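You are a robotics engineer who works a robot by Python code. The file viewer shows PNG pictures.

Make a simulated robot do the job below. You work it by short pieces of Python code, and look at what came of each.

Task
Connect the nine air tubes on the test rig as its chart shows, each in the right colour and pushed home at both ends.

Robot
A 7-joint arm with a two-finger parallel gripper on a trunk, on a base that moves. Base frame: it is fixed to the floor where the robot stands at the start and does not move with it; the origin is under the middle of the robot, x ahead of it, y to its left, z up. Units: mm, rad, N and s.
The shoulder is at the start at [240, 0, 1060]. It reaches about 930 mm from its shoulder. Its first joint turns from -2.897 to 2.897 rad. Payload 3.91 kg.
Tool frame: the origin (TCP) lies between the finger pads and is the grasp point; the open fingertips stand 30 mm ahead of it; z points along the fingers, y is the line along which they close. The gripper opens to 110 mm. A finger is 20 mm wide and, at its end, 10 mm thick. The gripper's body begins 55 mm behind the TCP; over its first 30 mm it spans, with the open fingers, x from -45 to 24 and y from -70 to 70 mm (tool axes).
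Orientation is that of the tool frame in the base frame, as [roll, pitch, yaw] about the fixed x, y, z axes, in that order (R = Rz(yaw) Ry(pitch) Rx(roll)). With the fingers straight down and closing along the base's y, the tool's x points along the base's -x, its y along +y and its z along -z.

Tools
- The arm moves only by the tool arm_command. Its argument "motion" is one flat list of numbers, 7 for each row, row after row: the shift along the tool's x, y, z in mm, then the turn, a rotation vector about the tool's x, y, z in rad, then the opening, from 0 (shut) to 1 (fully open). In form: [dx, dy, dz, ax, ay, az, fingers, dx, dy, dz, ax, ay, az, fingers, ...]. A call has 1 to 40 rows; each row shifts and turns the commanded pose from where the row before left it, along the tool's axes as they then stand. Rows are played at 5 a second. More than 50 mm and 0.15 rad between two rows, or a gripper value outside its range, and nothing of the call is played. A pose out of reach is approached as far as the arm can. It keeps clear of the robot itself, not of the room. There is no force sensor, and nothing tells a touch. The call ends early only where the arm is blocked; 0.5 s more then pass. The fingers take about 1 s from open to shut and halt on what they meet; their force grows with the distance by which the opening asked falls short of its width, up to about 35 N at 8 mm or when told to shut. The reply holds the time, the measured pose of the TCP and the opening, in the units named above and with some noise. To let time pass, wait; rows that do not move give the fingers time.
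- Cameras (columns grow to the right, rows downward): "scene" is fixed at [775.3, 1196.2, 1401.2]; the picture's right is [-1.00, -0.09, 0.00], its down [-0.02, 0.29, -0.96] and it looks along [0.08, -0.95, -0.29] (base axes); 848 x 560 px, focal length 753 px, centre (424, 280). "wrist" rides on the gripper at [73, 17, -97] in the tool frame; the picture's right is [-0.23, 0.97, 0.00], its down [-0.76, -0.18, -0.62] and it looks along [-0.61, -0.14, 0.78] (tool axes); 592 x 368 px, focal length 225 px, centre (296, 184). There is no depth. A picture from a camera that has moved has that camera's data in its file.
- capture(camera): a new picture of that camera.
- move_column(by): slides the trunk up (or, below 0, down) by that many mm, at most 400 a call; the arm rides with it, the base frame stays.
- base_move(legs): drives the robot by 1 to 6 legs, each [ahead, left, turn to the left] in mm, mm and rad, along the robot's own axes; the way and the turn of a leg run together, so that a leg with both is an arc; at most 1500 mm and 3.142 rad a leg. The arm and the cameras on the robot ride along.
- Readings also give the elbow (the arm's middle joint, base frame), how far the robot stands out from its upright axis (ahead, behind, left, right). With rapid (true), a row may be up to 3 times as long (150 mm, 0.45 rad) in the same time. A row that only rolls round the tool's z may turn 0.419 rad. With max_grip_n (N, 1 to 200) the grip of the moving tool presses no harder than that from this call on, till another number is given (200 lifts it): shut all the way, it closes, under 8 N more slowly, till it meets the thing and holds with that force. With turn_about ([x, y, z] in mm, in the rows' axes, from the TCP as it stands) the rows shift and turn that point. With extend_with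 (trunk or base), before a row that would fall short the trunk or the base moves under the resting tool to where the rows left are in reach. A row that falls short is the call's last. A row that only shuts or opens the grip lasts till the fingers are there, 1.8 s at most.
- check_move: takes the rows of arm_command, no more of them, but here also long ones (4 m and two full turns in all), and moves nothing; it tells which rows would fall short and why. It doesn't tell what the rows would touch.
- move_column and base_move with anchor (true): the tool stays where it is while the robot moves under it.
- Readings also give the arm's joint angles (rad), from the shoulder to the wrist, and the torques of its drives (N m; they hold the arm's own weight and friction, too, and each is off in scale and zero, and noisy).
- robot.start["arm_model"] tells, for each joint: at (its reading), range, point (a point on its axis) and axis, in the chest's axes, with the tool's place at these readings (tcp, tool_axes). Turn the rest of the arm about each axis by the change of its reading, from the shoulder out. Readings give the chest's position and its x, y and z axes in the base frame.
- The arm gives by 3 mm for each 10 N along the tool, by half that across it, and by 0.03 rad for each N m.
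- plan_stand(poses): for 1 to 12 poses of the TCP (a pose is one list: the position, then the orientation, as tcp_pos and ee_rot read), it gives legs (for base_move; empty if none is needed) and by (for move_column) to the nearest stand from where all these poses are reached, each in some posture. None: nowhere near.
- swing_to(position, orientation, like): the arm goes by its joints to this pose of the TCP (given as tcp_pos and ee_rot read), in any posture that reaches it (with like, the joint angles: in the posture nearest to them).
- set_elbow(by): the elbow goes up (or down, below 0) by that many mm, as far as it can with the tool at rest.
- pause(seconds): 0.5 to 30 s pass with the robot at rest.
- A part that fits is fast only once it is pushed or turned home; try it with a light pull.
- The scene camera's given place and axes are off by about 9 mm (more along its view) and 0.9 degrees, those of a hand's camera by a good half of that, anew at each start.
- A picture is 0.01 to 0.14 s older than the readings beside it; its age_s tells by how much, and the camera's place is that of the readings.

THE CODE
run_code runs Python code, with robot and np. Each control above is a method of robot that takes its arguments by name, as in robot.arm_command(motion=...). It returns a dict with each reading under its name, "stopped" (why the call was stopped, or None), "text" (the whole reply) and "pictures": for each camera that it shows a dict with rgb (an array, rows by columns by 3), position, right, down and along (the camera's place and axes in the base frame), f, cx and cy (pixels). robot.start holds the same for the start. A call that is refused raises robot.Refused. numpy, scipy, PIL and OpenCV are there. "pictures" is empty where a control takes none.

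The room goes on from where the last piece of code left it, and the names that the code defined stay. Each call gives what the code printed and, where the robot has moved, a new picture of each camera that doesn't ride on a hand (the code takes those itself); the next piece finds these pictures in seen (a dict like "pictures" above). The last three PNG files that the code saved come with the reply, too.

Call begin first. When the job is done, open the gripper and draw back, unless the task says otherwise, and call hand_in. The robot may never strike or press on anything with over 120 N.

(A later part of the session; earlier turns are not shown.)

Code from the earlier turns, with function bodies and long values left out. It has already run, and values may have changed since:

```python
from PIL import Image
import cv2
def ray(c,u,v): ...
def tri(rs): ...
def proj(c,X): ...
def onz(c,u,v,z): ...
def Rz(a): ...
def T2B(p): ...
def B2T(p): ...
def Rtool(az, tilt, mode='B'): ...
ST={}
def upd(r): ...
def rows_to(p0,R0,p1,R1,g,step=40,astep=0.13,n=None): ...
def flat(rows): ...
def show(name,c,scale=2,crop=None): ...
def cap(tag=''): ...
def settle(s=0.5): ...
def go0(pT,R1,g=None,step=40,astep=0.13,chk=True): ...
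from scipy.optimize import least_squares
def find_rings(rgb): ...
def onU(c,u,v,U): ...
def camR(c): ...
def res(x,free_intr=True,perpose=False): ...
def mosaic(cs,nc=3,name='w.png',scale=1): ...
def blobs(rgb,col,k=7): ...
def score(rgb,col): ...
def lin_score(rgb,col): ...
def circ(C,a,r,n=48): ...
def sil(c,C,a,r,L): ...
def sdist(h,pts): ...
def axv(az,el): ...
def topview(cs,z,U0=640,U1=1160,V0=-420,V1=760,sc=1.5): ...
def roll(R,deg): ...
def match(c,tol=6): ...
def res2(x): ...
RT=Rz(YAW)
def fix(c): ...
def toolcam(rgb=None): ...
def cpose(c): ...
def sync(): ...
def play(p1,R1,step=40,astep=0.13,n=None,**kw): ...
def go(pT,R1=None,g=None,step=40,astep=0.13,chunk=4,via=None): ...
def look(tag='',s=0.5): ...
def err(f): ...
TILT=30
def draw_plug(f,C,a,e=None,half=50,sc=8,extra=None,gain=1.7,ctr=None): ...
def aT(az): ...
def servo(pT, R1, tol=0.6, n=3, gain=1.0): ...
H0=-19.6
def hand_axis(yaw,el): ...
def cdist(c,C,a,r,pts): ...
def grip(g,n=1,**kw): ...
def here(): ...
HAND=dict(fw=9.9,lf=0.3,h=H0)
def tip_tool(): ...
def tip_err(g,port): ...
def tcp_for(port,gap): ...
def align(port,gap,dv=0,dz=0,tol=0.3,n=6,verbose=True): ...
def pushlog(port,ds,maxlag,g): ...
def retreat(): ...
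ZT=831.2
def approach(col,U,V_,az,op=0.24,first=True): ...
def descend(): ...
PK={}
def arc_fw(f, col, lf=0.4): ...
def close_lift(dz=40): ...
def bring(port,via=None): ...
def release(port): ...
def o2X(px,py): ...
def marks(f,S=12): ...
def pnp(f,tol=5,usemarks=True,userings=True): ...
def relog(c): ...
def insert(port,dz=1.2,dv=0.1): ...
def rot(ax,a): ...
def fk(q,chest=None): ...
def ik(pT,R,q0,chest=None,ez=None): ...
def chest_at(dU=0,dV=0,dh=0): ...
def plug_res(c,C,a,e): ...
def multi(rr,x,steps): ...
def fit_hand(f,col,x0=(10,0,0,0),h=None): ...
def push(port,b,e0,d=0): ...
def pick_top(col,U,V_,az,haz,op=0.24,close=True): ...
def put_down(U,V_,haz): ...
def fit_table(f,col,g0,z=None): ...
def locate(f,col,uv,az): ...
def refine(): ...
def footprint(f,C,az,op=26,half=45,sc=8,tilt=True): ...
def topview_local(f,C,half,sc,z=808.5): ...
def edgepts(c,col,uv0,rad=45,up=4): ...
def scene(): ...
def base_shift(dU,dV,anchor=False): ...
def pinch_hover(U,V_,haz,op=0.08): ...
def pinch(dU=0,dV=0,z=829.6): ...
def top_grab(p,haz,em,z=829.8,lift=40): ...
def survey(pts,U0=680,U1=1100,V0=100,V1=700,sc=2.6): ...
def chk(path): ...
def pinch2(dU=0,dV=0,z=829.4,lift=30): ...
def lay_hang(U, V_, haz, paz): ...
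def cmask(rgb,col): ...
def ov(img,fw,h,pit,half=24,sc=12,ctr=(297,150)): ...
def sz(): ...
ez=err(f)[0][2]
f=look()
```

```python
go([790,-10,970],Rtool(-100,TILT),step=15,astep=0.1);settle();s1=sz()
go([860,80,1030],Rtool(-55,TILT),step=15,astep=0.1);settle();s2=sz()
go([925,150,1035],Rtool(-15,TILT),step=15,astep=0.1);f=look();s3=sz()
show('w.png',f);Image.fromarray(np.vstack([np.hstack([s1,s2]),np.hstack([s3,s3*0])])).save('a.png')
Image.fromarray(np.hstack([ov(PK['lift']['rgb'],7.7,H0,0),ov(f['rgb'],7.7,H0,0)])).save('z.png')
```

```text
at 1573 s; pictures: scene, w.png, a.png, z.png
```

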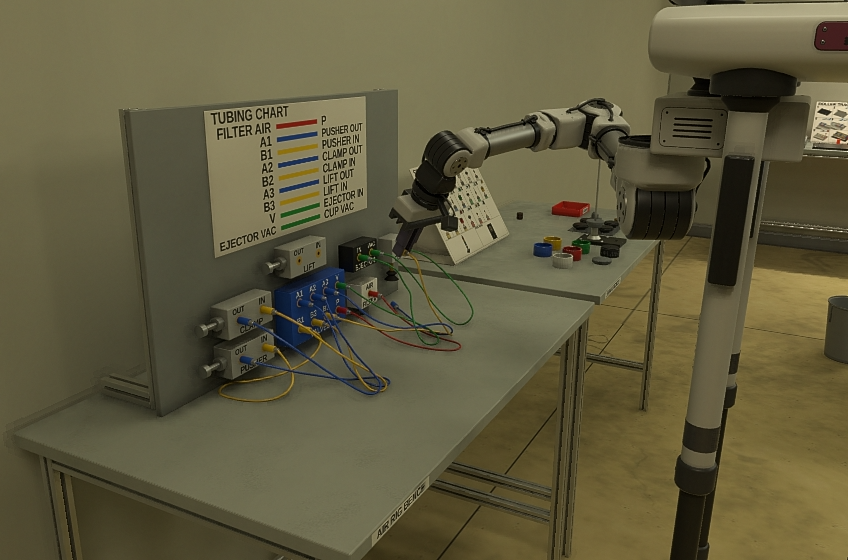

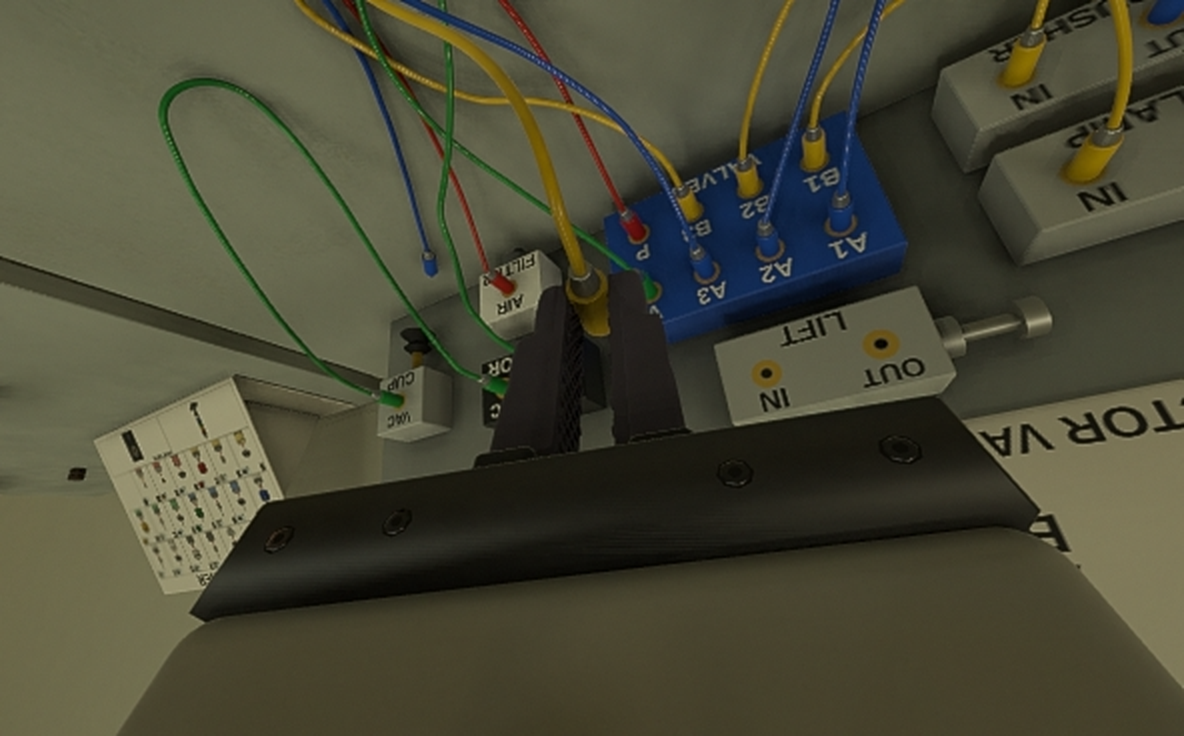

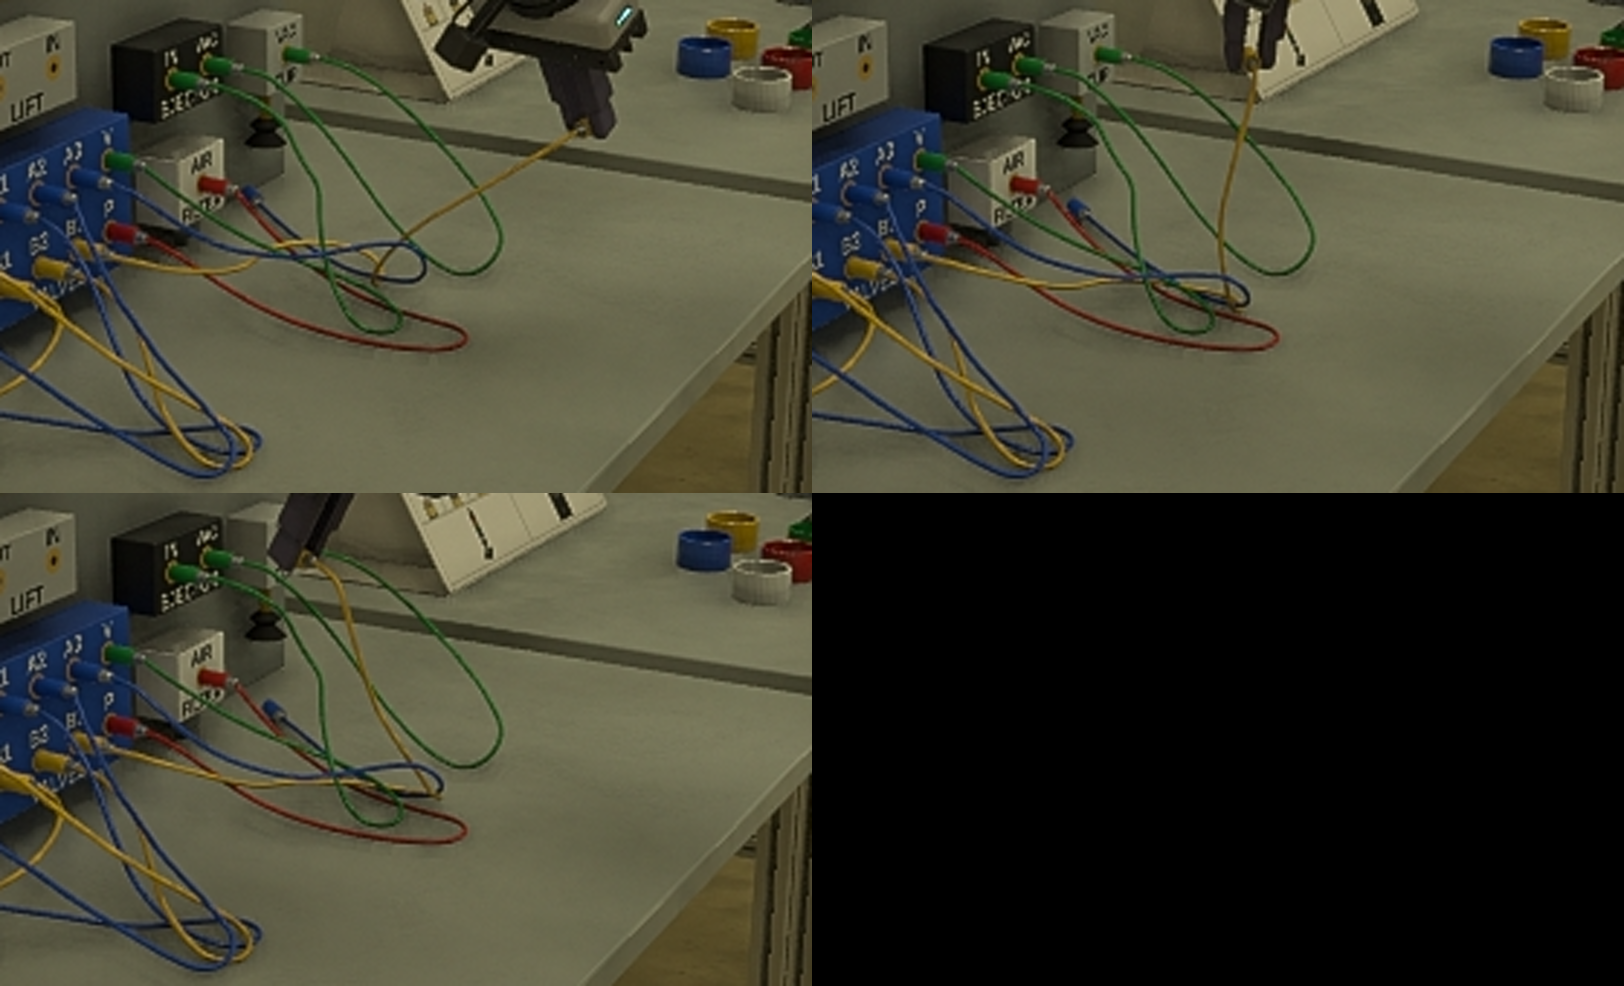

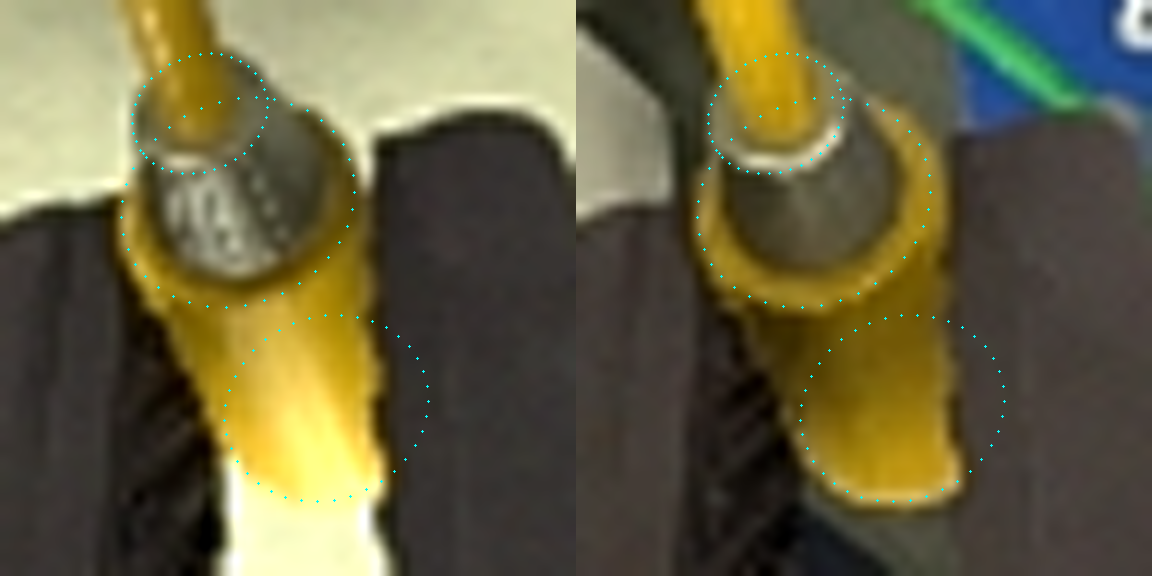

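```python
HAND['fw']=7.9
g=bring('LI_IN',via=[([985,185,1030],0)])
Image.fromarray(np.hstack([ov(f['rgb'],7.7,H0,0),ov(g['rgb'],7.7,H0,0)])).save('z.png')
Image.fromarray(cv2.resize(scene()['rgb'][230:390,280:540],None,fx=4.8,fy=4.8,interpolation=cv2.INTER_CUBIC)).save('a.png')
```

```text
bring 29 0.041 ['LI_OUT'] [-11.42  -0.81  -0.42] [624.5, -366.5, 1211.8] [0.883, 1.735, -1.597, 1.817, 1.276, -1.21, 1.037]
at 1577 s; pictures: scene, w.png, z.png, a.png
```

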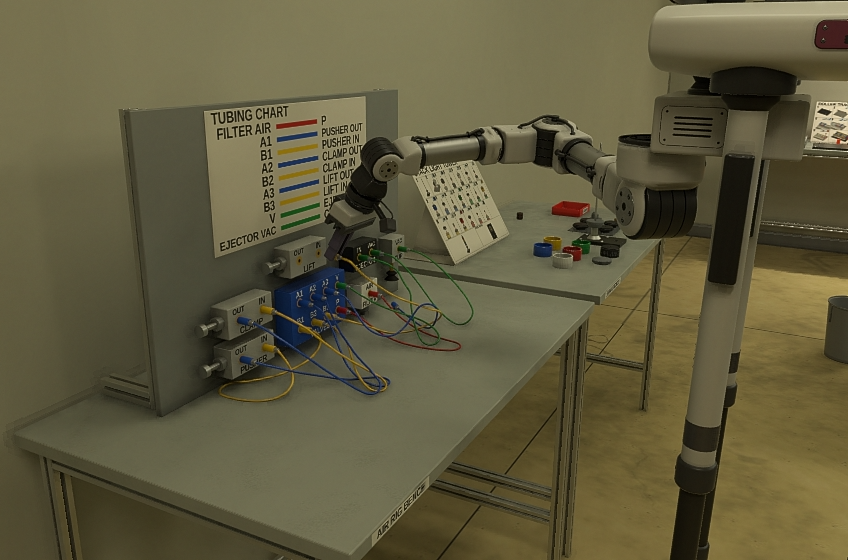

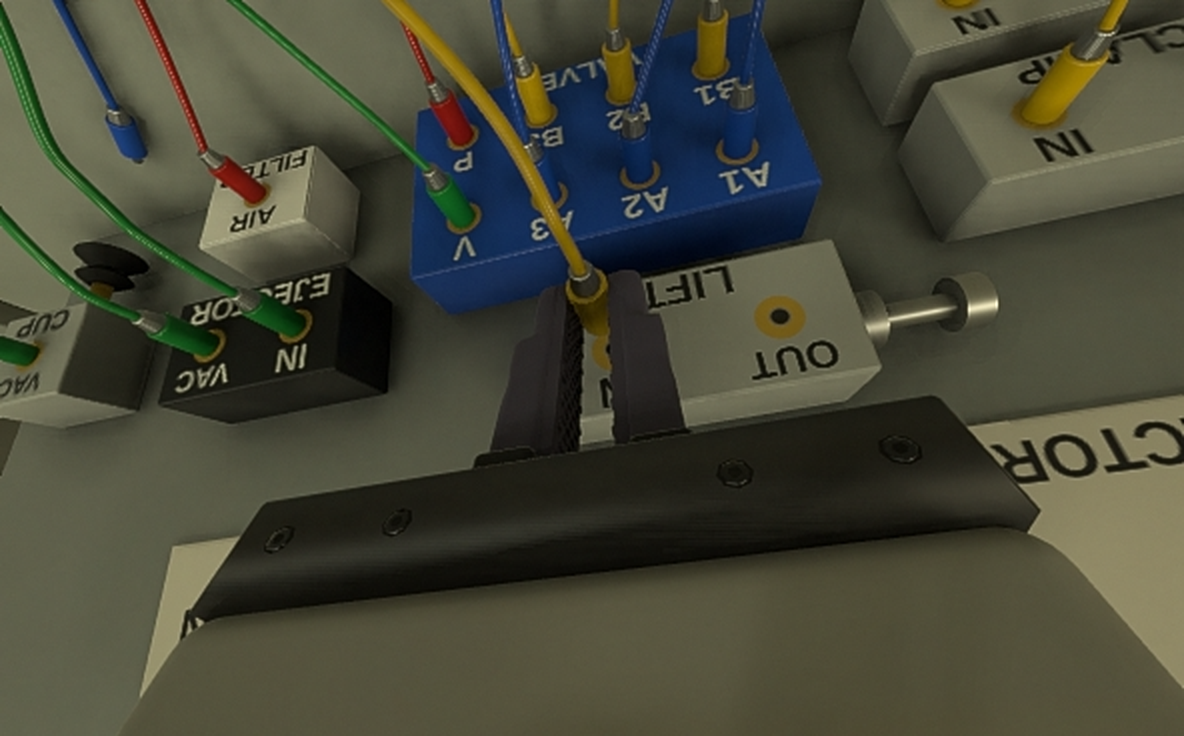

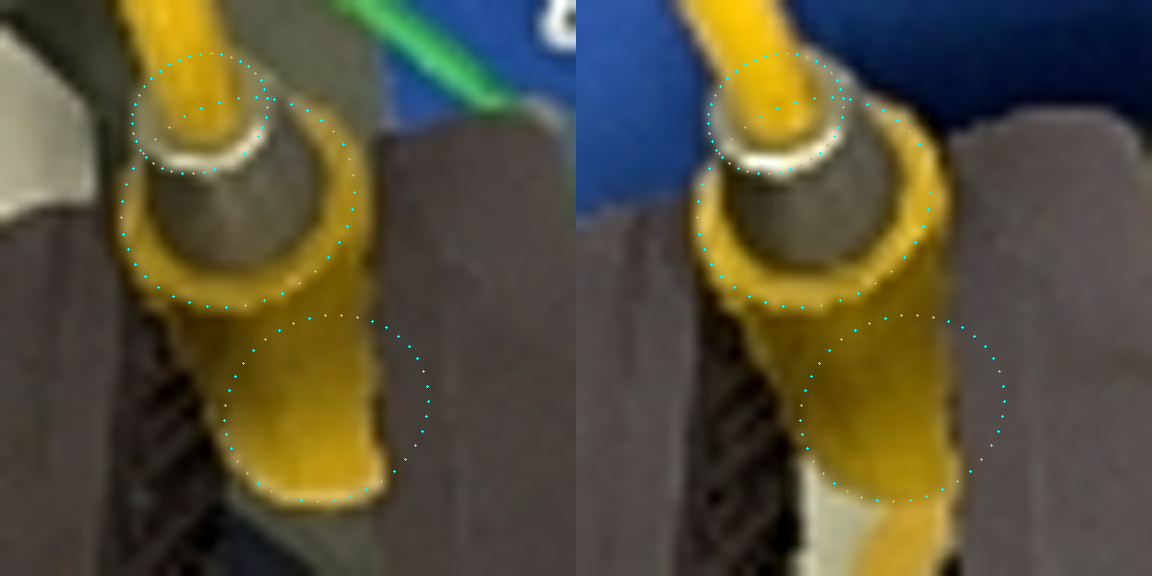

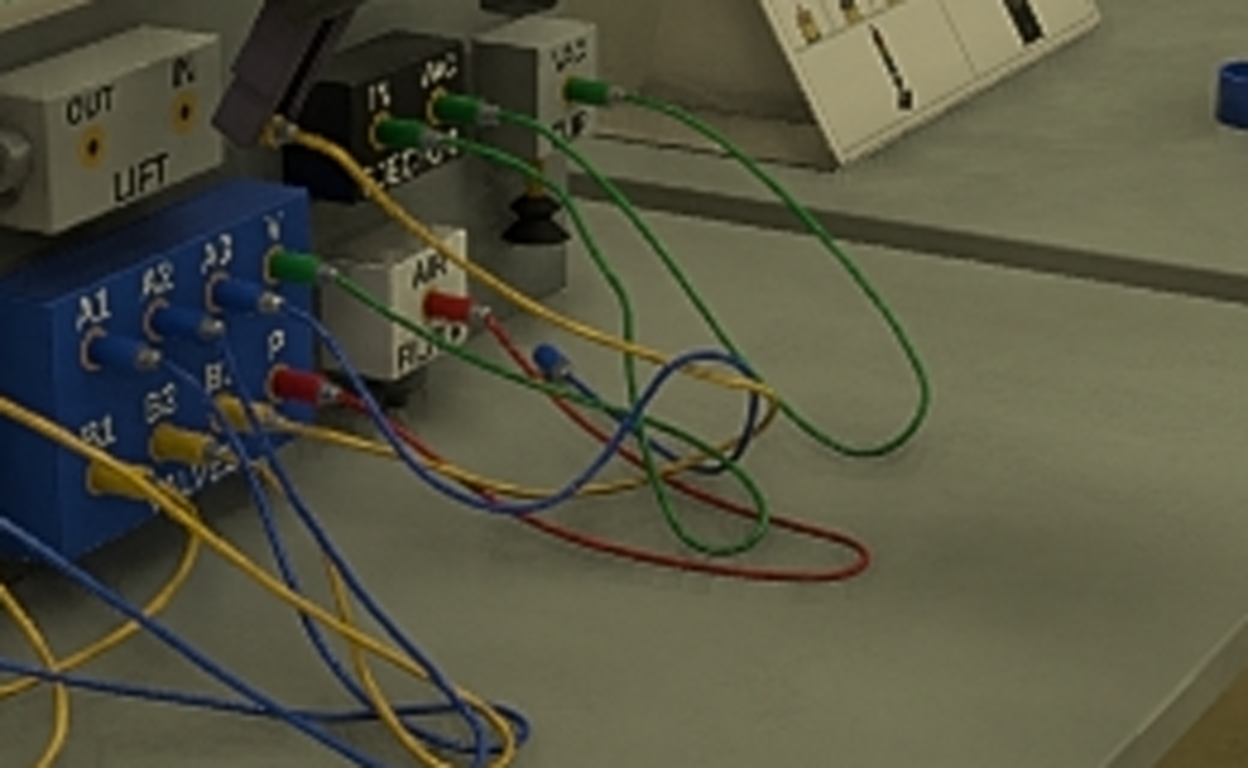

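```python
insert('LI_IN',dz=1.4); release('LI_IN')
Image.fromarray(cv2.resize(scene()['rgb'][230:390,280:540],None,fx=4.8,fy=4.8,interpolation=cv2.INTER_CUBIC)).save('a.png')
```

```text
start [-3.06  0.14  1.09] 29
 depth/lag -0.8/-0.2 1.4/-0.5 2.8/0.1 3.6/1.3 4.8/2.1 5.8/3.1 6.6/4.3 9.6/3.3 11.0/4.0 11.0/5.9 [11.    0.22  1.69]
 pull [10.95  0.21  1.79] [-0.0017 -0.0066 -0.0006]
 reseat [10.98  0.21  1.67]
at 1596 s; pictures: scene, z.png, w.png, a.png
```

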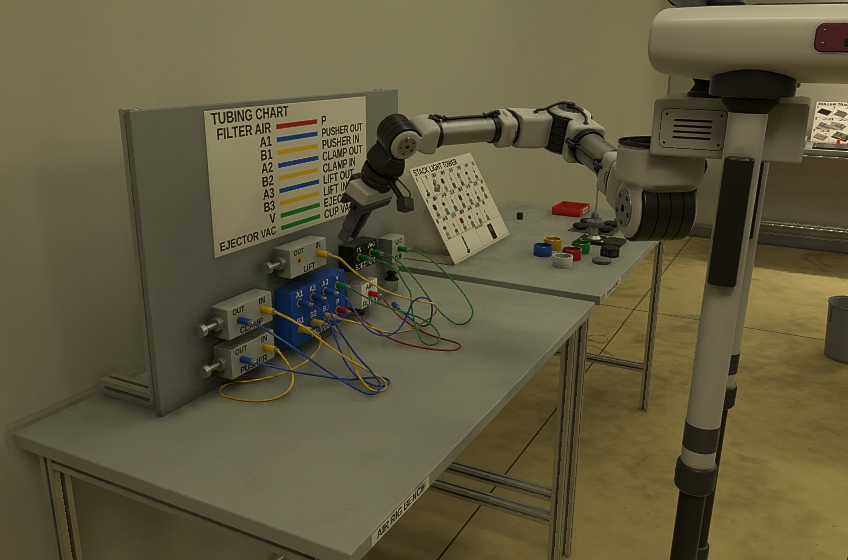

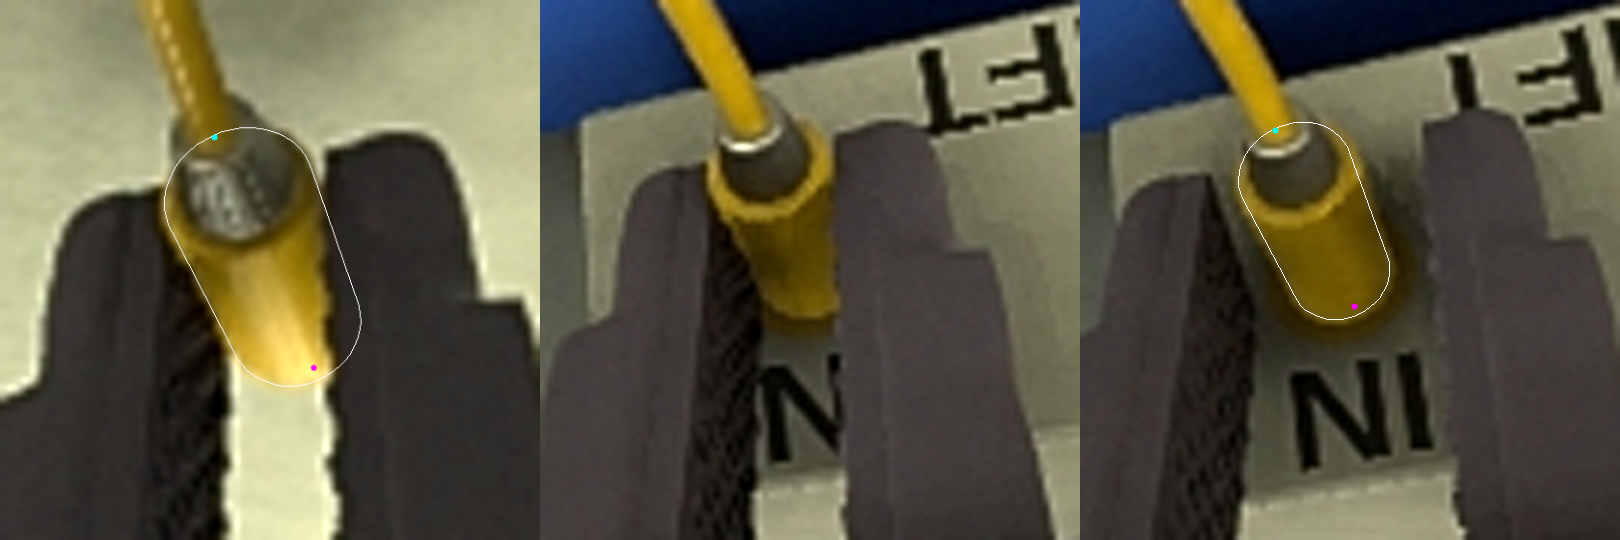

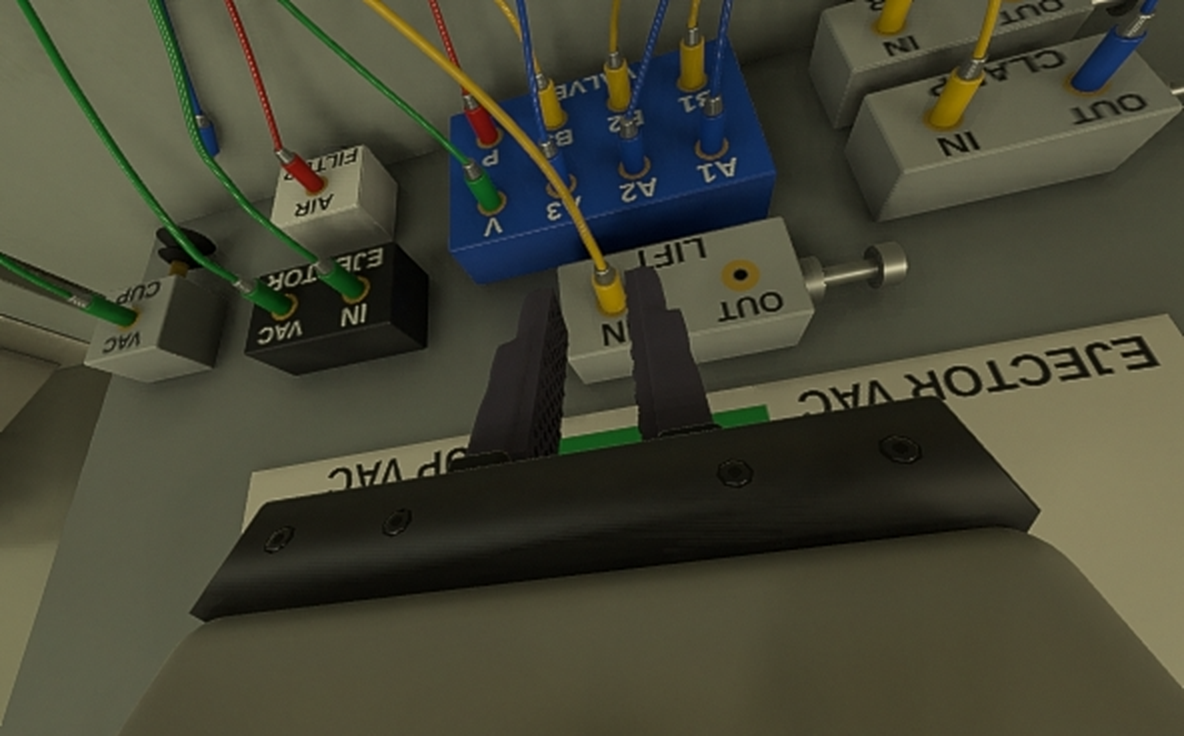

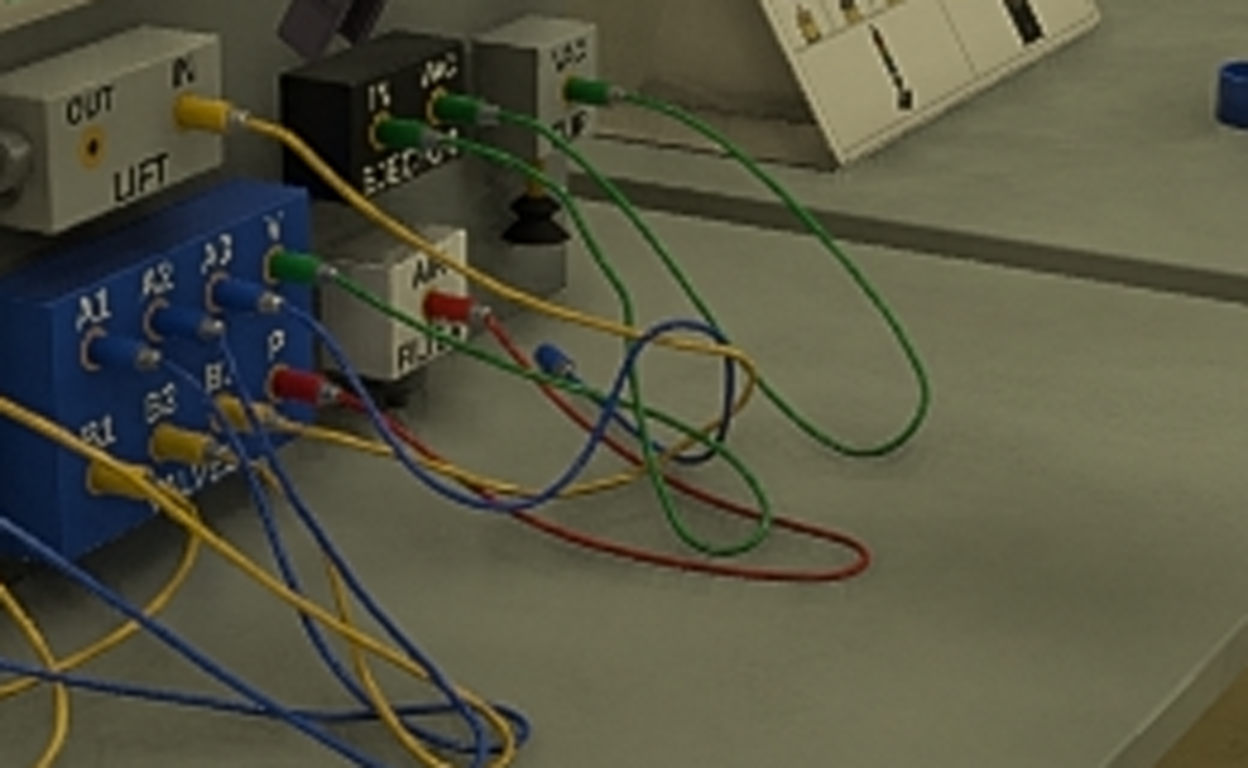

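```python
go([930,150,1090],Rtool(0,15),g=1.0)
VW=[]
for p,az,t in [([900,120,1040],-10,0),([880,0,1030],10,0),([830,60,960],0,25)]:
    go(p,Rtool(az,t));VW.append(look())
sc0=scene()
for i,v in enumerate(VW): show(f'v{i}.png',v)
```

```text
at 1602 s; pictures: scene, v0.png, v1.png, v2.png
```

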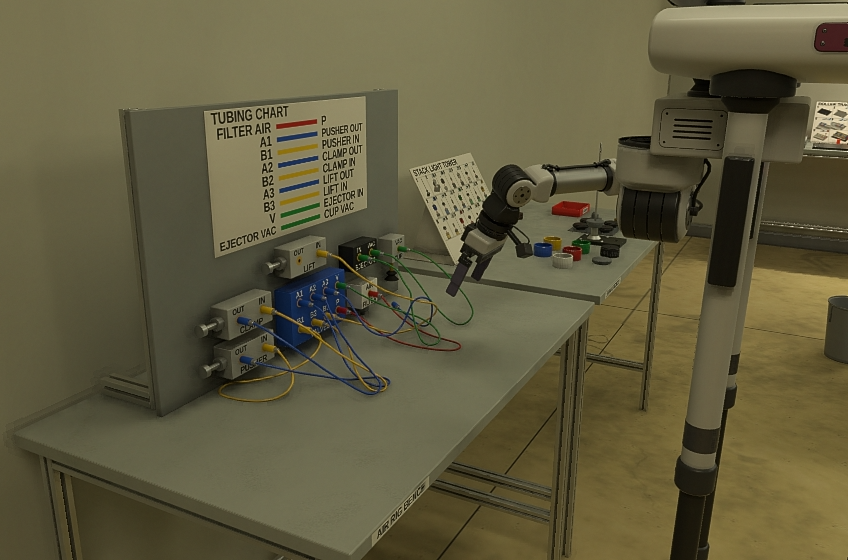

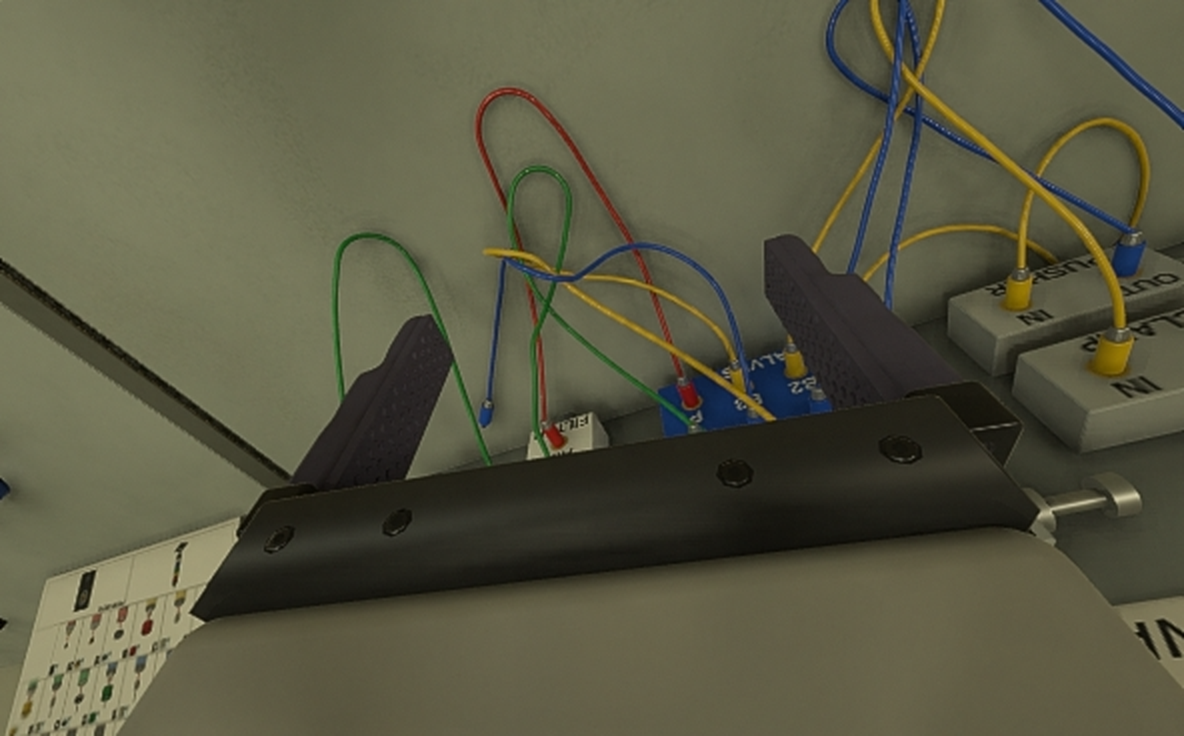

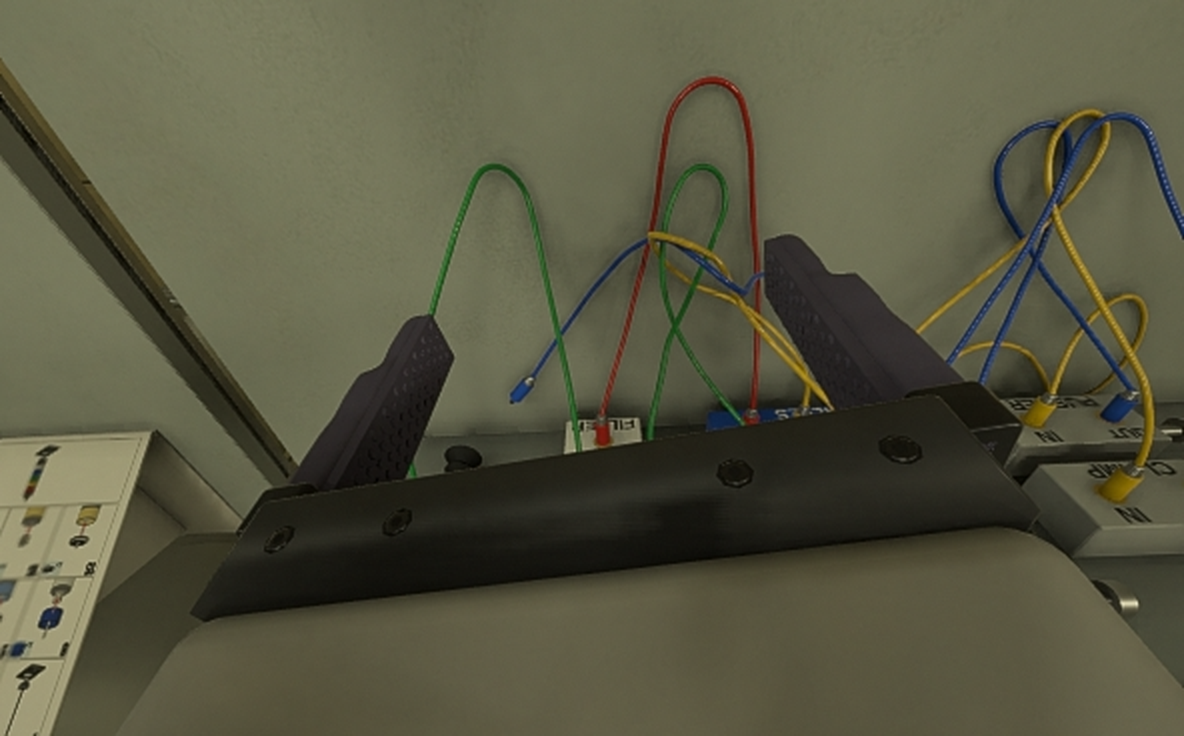

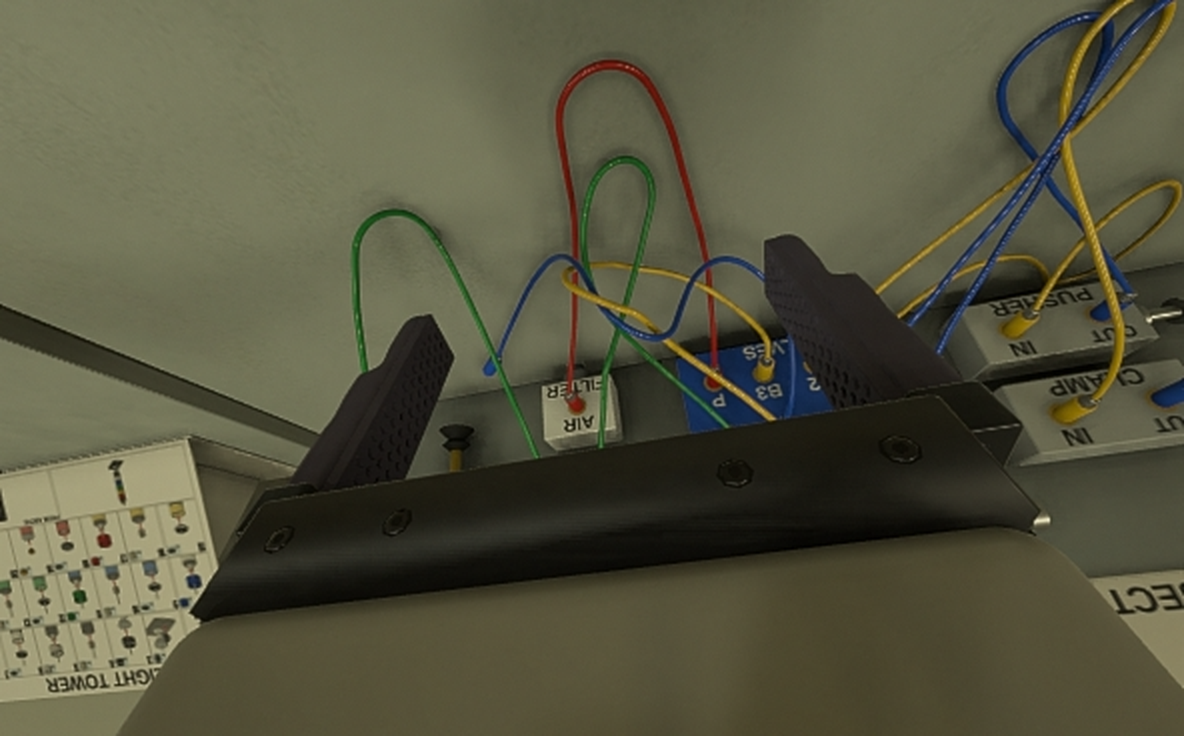

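```python
from scipy.interpolate import CubicSpline
def pl_d(P,poly):
    a,b=poly[:-1],poly[1:];d=b-a;t=np.clip(((P[:,None]-a)*d).sum(-1)/(d*d).sum(-1),0,1)
    return np.linalg.norm(P[:,None]-(a+t[...,None]*d),axis=-1).min(1)
def fitcurve(init,polys,views,fixed0=True):
    init=np.array(init,float);n=len(init);ss=np.linspace(0,n-1,120)
    def cur(x): return CubicSpline(np.arange(n),x.reshape(n,3))(ss)
    def rr(x):
        c=cur(x);r=[]
        for v,p in zip(views,polys):
            r+=list(pl_d(np.array(p)/2.,proj(v,c@RT.T)))
        X=x.reshape(n,3);L=np.linalg.norm(np.diff(X,axis=0),axis=1)
        r+=list(0.02*np.diff(X,2,axis=0).ravel())+list(0.05*np.diff(L))+list((X[0]-init[0]))+list(0.01*(X-init).ravel())+list(np.minimum(0,X[:,2]-807.5))
        return np.array(r)
    s=least_squares(rr,init.ravel());print('rms',np.sqrt(np.mean(s.fun[:sum(map(len,polys))]**2)));return cur(s.x)
pB=[[(748,385),(742,340),(728,300),(700,265),(665,247),(635,245),(605,255),(585,272),(560,279),(530,273),(508,262),(503,270),(498,320),(492,370),(489,400)],
[(765,275),(752,280),(742,293),(720,275),(690,252),(660,240),(645,242),(620,260),(595,290),(565,330),(535,375)],
[(790,415),(795,370),(765,278),(745,263),(720,259),(698,270),(685,300),(672,330),(652,338),(630,330),(605,305),(585,272),(568,258),(550,262),(530,290),(510,330),(497,358)]]
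iB=[(1075,165,913),(1040,160,880),(1000,152,840),(965,125,822),(945,100,850),(935,80,885),(925,55,885),(925,40,855),(945,25,822),(995,-8,812),(1055,-48,810)]
cB=fitcurve(iB,pB,VW)
s_=np.r_[0,np.cumsum(np.linalg.norm(np.diff(cB,axis=0),axis=1))]
print(np.c_[s_,cB][::5].round())
pY=[[(735,360),(715,325),(680,295),(630,278),(580,275),(540,262),(505,252),(486,252),(520,262),(570,290),(650,340),(720,385),(772,418)],
[(805,378),(770,330),(735,285),(715,255),(685,238),(655,234),(652,245),(675,272),(710,290),(745,305),(790,355),(828,405)],
[(767,355),(755,320),(720,292),(670,273),(620,265),(580,266),(566,278),(585,295),(630,315),(670,345),(720,383),(772,420)]]
iY=[(1075,165,858),(1030,150,835),(990,115,825),(960,70,830),(930,40,850),(920,35,878),(945,65,890),(985,110,915),(1030,155,960),(1075,185,998)]
cY=fitcurve(iY,pY,VW)
print(np.c_[np.r_[0,np.cumsum(np.linalg.norm(np.diff(cY,axis=0),axis=1))],cY][::7].round())
ims=[]
for v in VW:
    im=cv2.resize(v['rgb'],None,fx=4,fy=4,interpolation=cv2.INTER_CUBIC)
    for c,k in ((cB,(0,255,255)),(cY,(255,0,255))):
        for p in proj(v,c@RT.T)*4: cv2.circle(im,(int(p[0]),int(p[1])),1,k,-1)
    ims.append(np.clip(im[400:880,900:1650]*1.5,0,255).astype(np.uint8))
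Image.fromarray(np.vstack(ims)).save('z.png')
```

```text
rms 0.43649643225665374
[[   0. 1075.  165.  913.]
 [  23. 1059.  170.  898.]
 [  45. 1041.  173.  885.]
 [  66. 1024.  174.  873.]
 [  86. 1007.  172.  862.]
 [ 107.  992.  165.  849.]
 [ 128.  981.  152.  837.]
 [ 147.  971.  138.  830.]
 [ 165.  963.  122.  833.]
 [ 185.  956.  109.  846.]
 [ 205.  952.   99.  863.]
 [ 224.  948.   92.  880.]
 [ 241.  942.   84.  893.]
 [ 257.  932.   73.  899.]
 [ 273.  922.   61.  896.]
 [ 288.  918.   53.  884.]
 [ 307.  920.   47.  866.]
 [ 329.  925.   41.  846.]
 [ 351.  934.   31.  829.]
 [ 375.  948.   18.  816.]
 [ 402.  969.    1.  809.]
 [ 435.  995.  -19.  807.]
 [ 470. 1023.  -40.  808.]
 [ 505. 1052.  -60.  809.]]
rms 1.3698822053051487
[[   0. 1075.  165.  858.]
 [  41. 1039.  156.  844.]
 [  81. 1010.  133.  829.]
 [ 119.  985.  105.  824.]
 [ 157.  962.   83.  843.]
 [ 202.  939.   71.  879.]
 [ 221.  928.   70.  890.]
 [ 247.  929.   71.  864.]
 [ 271.  927.   59.  847.]
 [ 295.  919.   37.  854.]
 [ 308.  923.   33.  860.]
 [ 331.  938.   49.  863.]
 [ 359.  948.   70.  879.]
 [ 391.  955.   90.  902.]
 [ 421.  971.  109.  918.]
 [ 455.  996.  129.  928.]
 [ 490. 1022.  150.  939.]
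 [ 525. 1041.  171.  960.]]
at 1602 s; pictures: z.png
```

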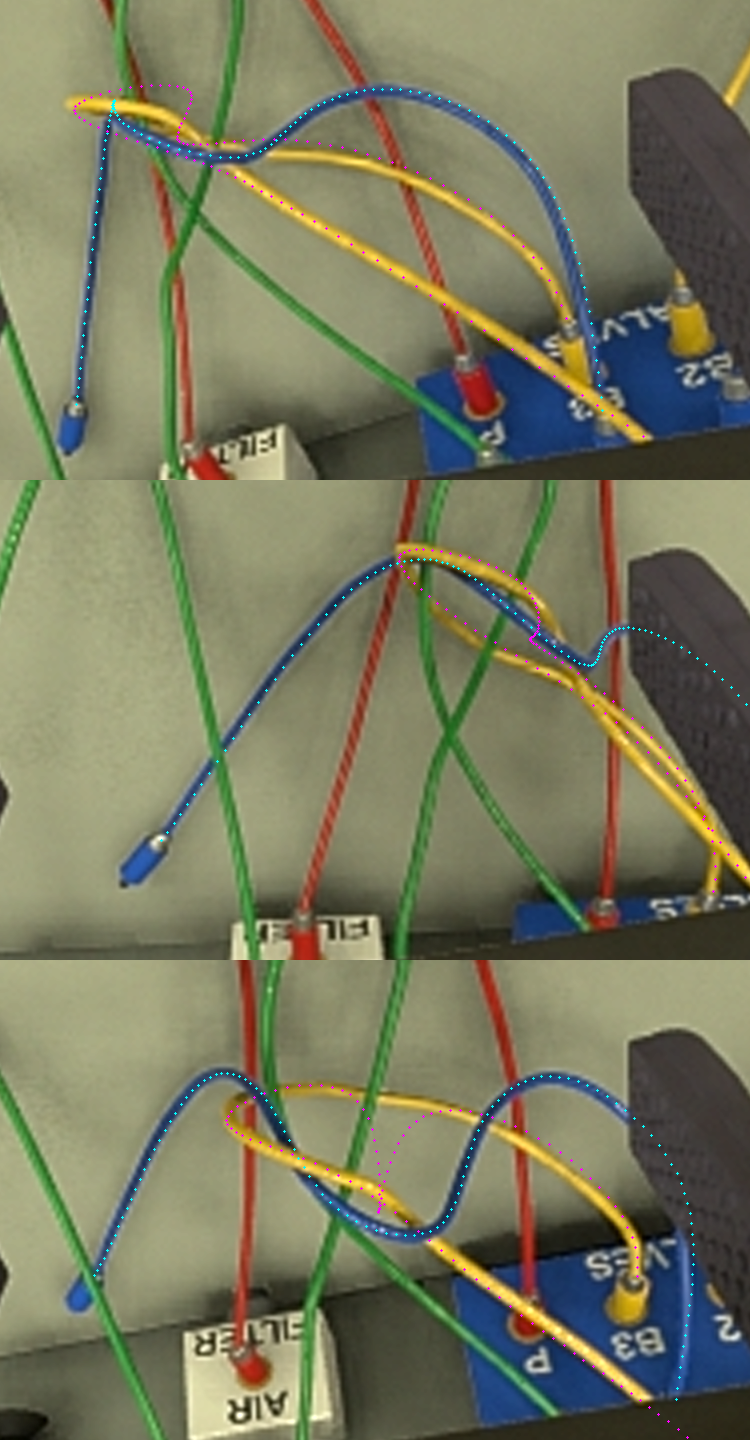

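```python
def atS(c,s): 
    ss=np.r_[0,np.cumsum(np.linalg.norm(np.diff(c,axis=0),axis=1))];return np.array([np.interp(s,ss,c[:,k]) for k in range(3)])
Pp=atS(cB,203);Rp=Rtool(-35,45);zd=B2T(Rp[:,2]);print(Pp,zd)
go([850,150,970],Rtool(-20,35),g=0.2)
go(Pp-zd*70,Rp,step=15);f1=look()
go(Pp-zd*45,Rp,step=10);f=look();print(err(f),ST['r']['joint angles'],ST['r']['elbow'])
def dc(f,c,extra=[]):
    im=cv2.resize(f['rgb'],None,fx=4,fy=4,interpolation=cv2.INTER_CUBIC)
    for p in proj(f,c@RT.T)*4: cv2.circle(im,(int(p[0]),int(p[1])),1,(0,255,255),-1)
    for X in extra:
        p=proj(f,T2B(X))*4;cv2.drawMarker(im,(int(p[0]),int(p[1])),(255,0,255),cv2.MARKER_CROSS,20,1)
    return np.clip(im[150:900,800:1600]*1.5,0,255).astype(np.uint8)
Image.fromarray(np.hstack([dc(f1,cB,[Pp]),dc(f,cB,[Pp])])).save('z.png')
Image.fromarray(cv2.resize(scene()['rgb'][230:390,280:540],None,fx=4.8,fy=4.8,interpolation=cv2.INTER_CUBIC)).save('a.png')
```

```text
[951.82570045 100.11764908 861.29389405] [ 0.57922797 -0.40557979 -0.70710678]
(array([ 0.35, -0.86, -0.4 ]), array([-0.0045, -0.0013, -0.0005])) [1.049, 1.485, -1.881, 2.279, 0.559, -1.665, 1.925] [569.7, -383.2, 1108.2]
at 1607 s; pictures: scene, z.png, a.png
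```

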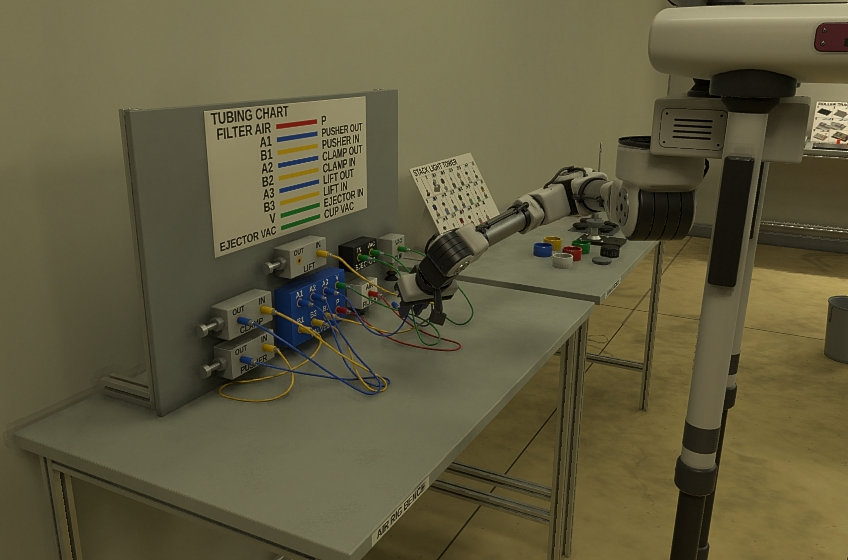

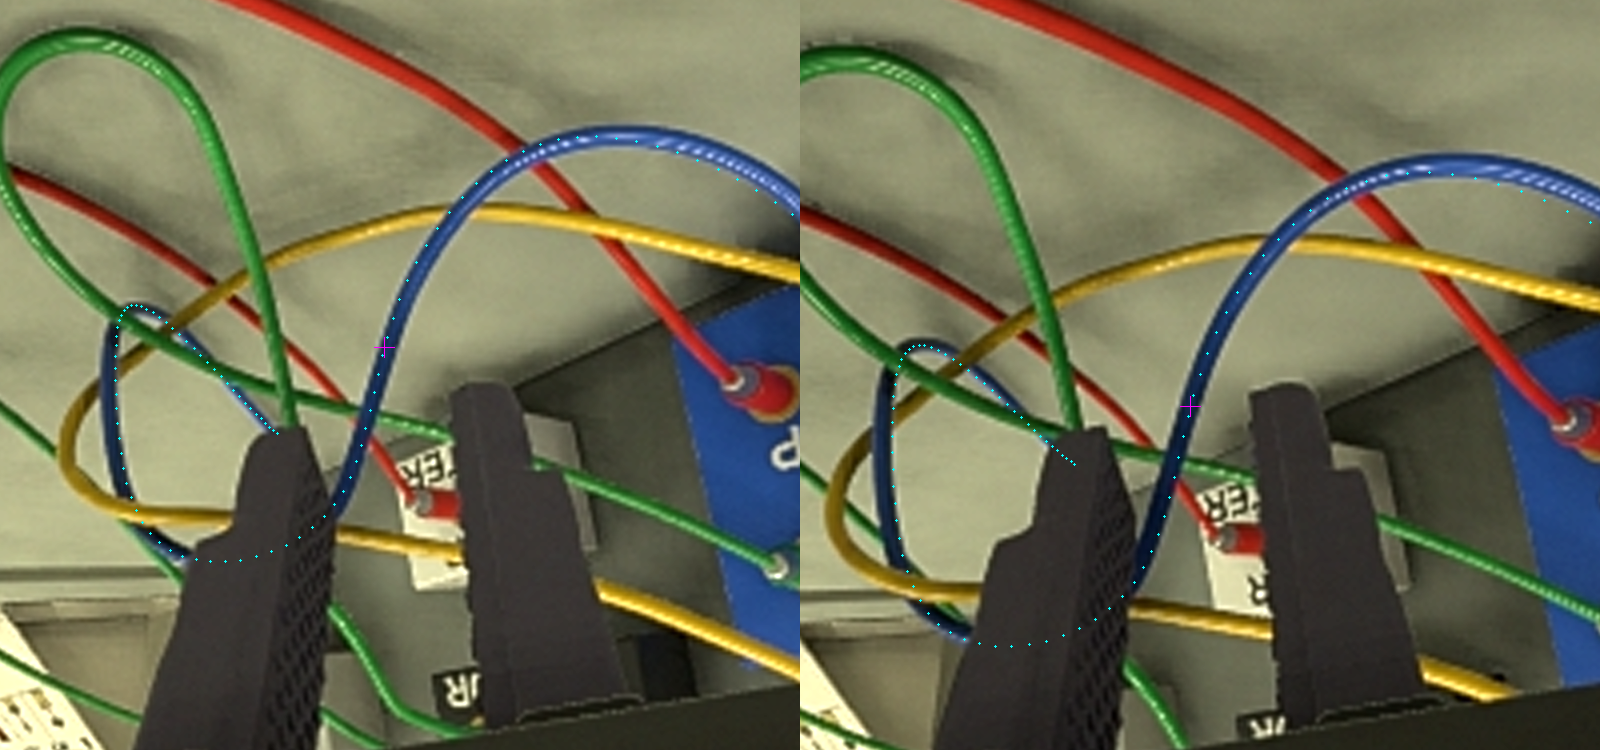

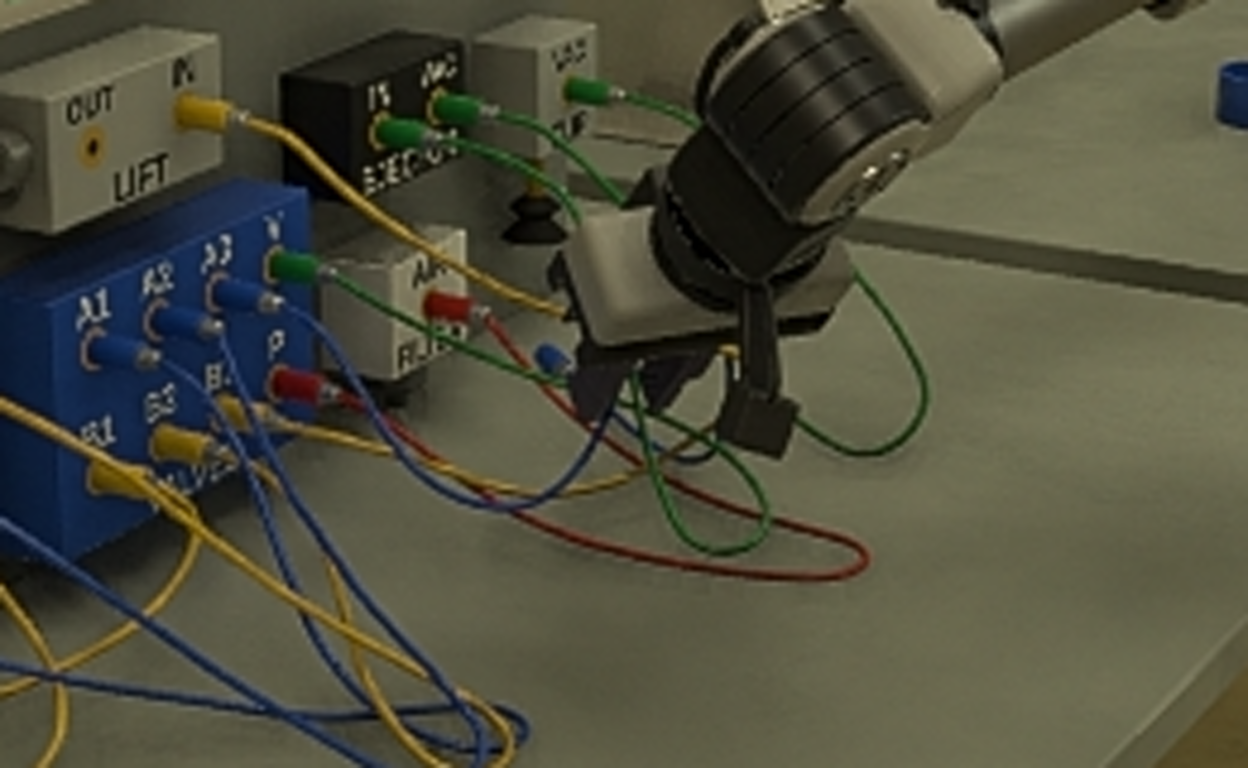

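```python
for s in range(170,261,10):
    print(s,(f['tR'].T@(T2B(atS(cB,s))-f['tp'])).round(1))
yd=B2T(Rp[:,1])
go(Pp-zd*45-yd*1.5,Rp,g=0.24);settle()
go(Pp-zd*15-yd*1.5,Rp,step=6);f=look()
grip(0.06,2);f1=look()
Image.fromarray(np.hstack([dc(f,cB,[Pp]),dc(f1,cB,[Pp])])).save('z.png')
```

```text
170 [20.5 20.7 59.8]
180 [15.2 13.1 56. ]
190 [ 9.1  6.8 51.2]
200 [ 2.4  1.6 45.9]
210 [-4.6 -2.6 40.1]
220 [-11.5  -6.5  34. ]
230 [-18.  -11.2  28. ]
240 [-23.  -17.7  22.5]
250 [-25.7 -26.5  18.6]
260 [-26.  -36.3  16.7]
at 1617 s; pictures: scene, z.png
```

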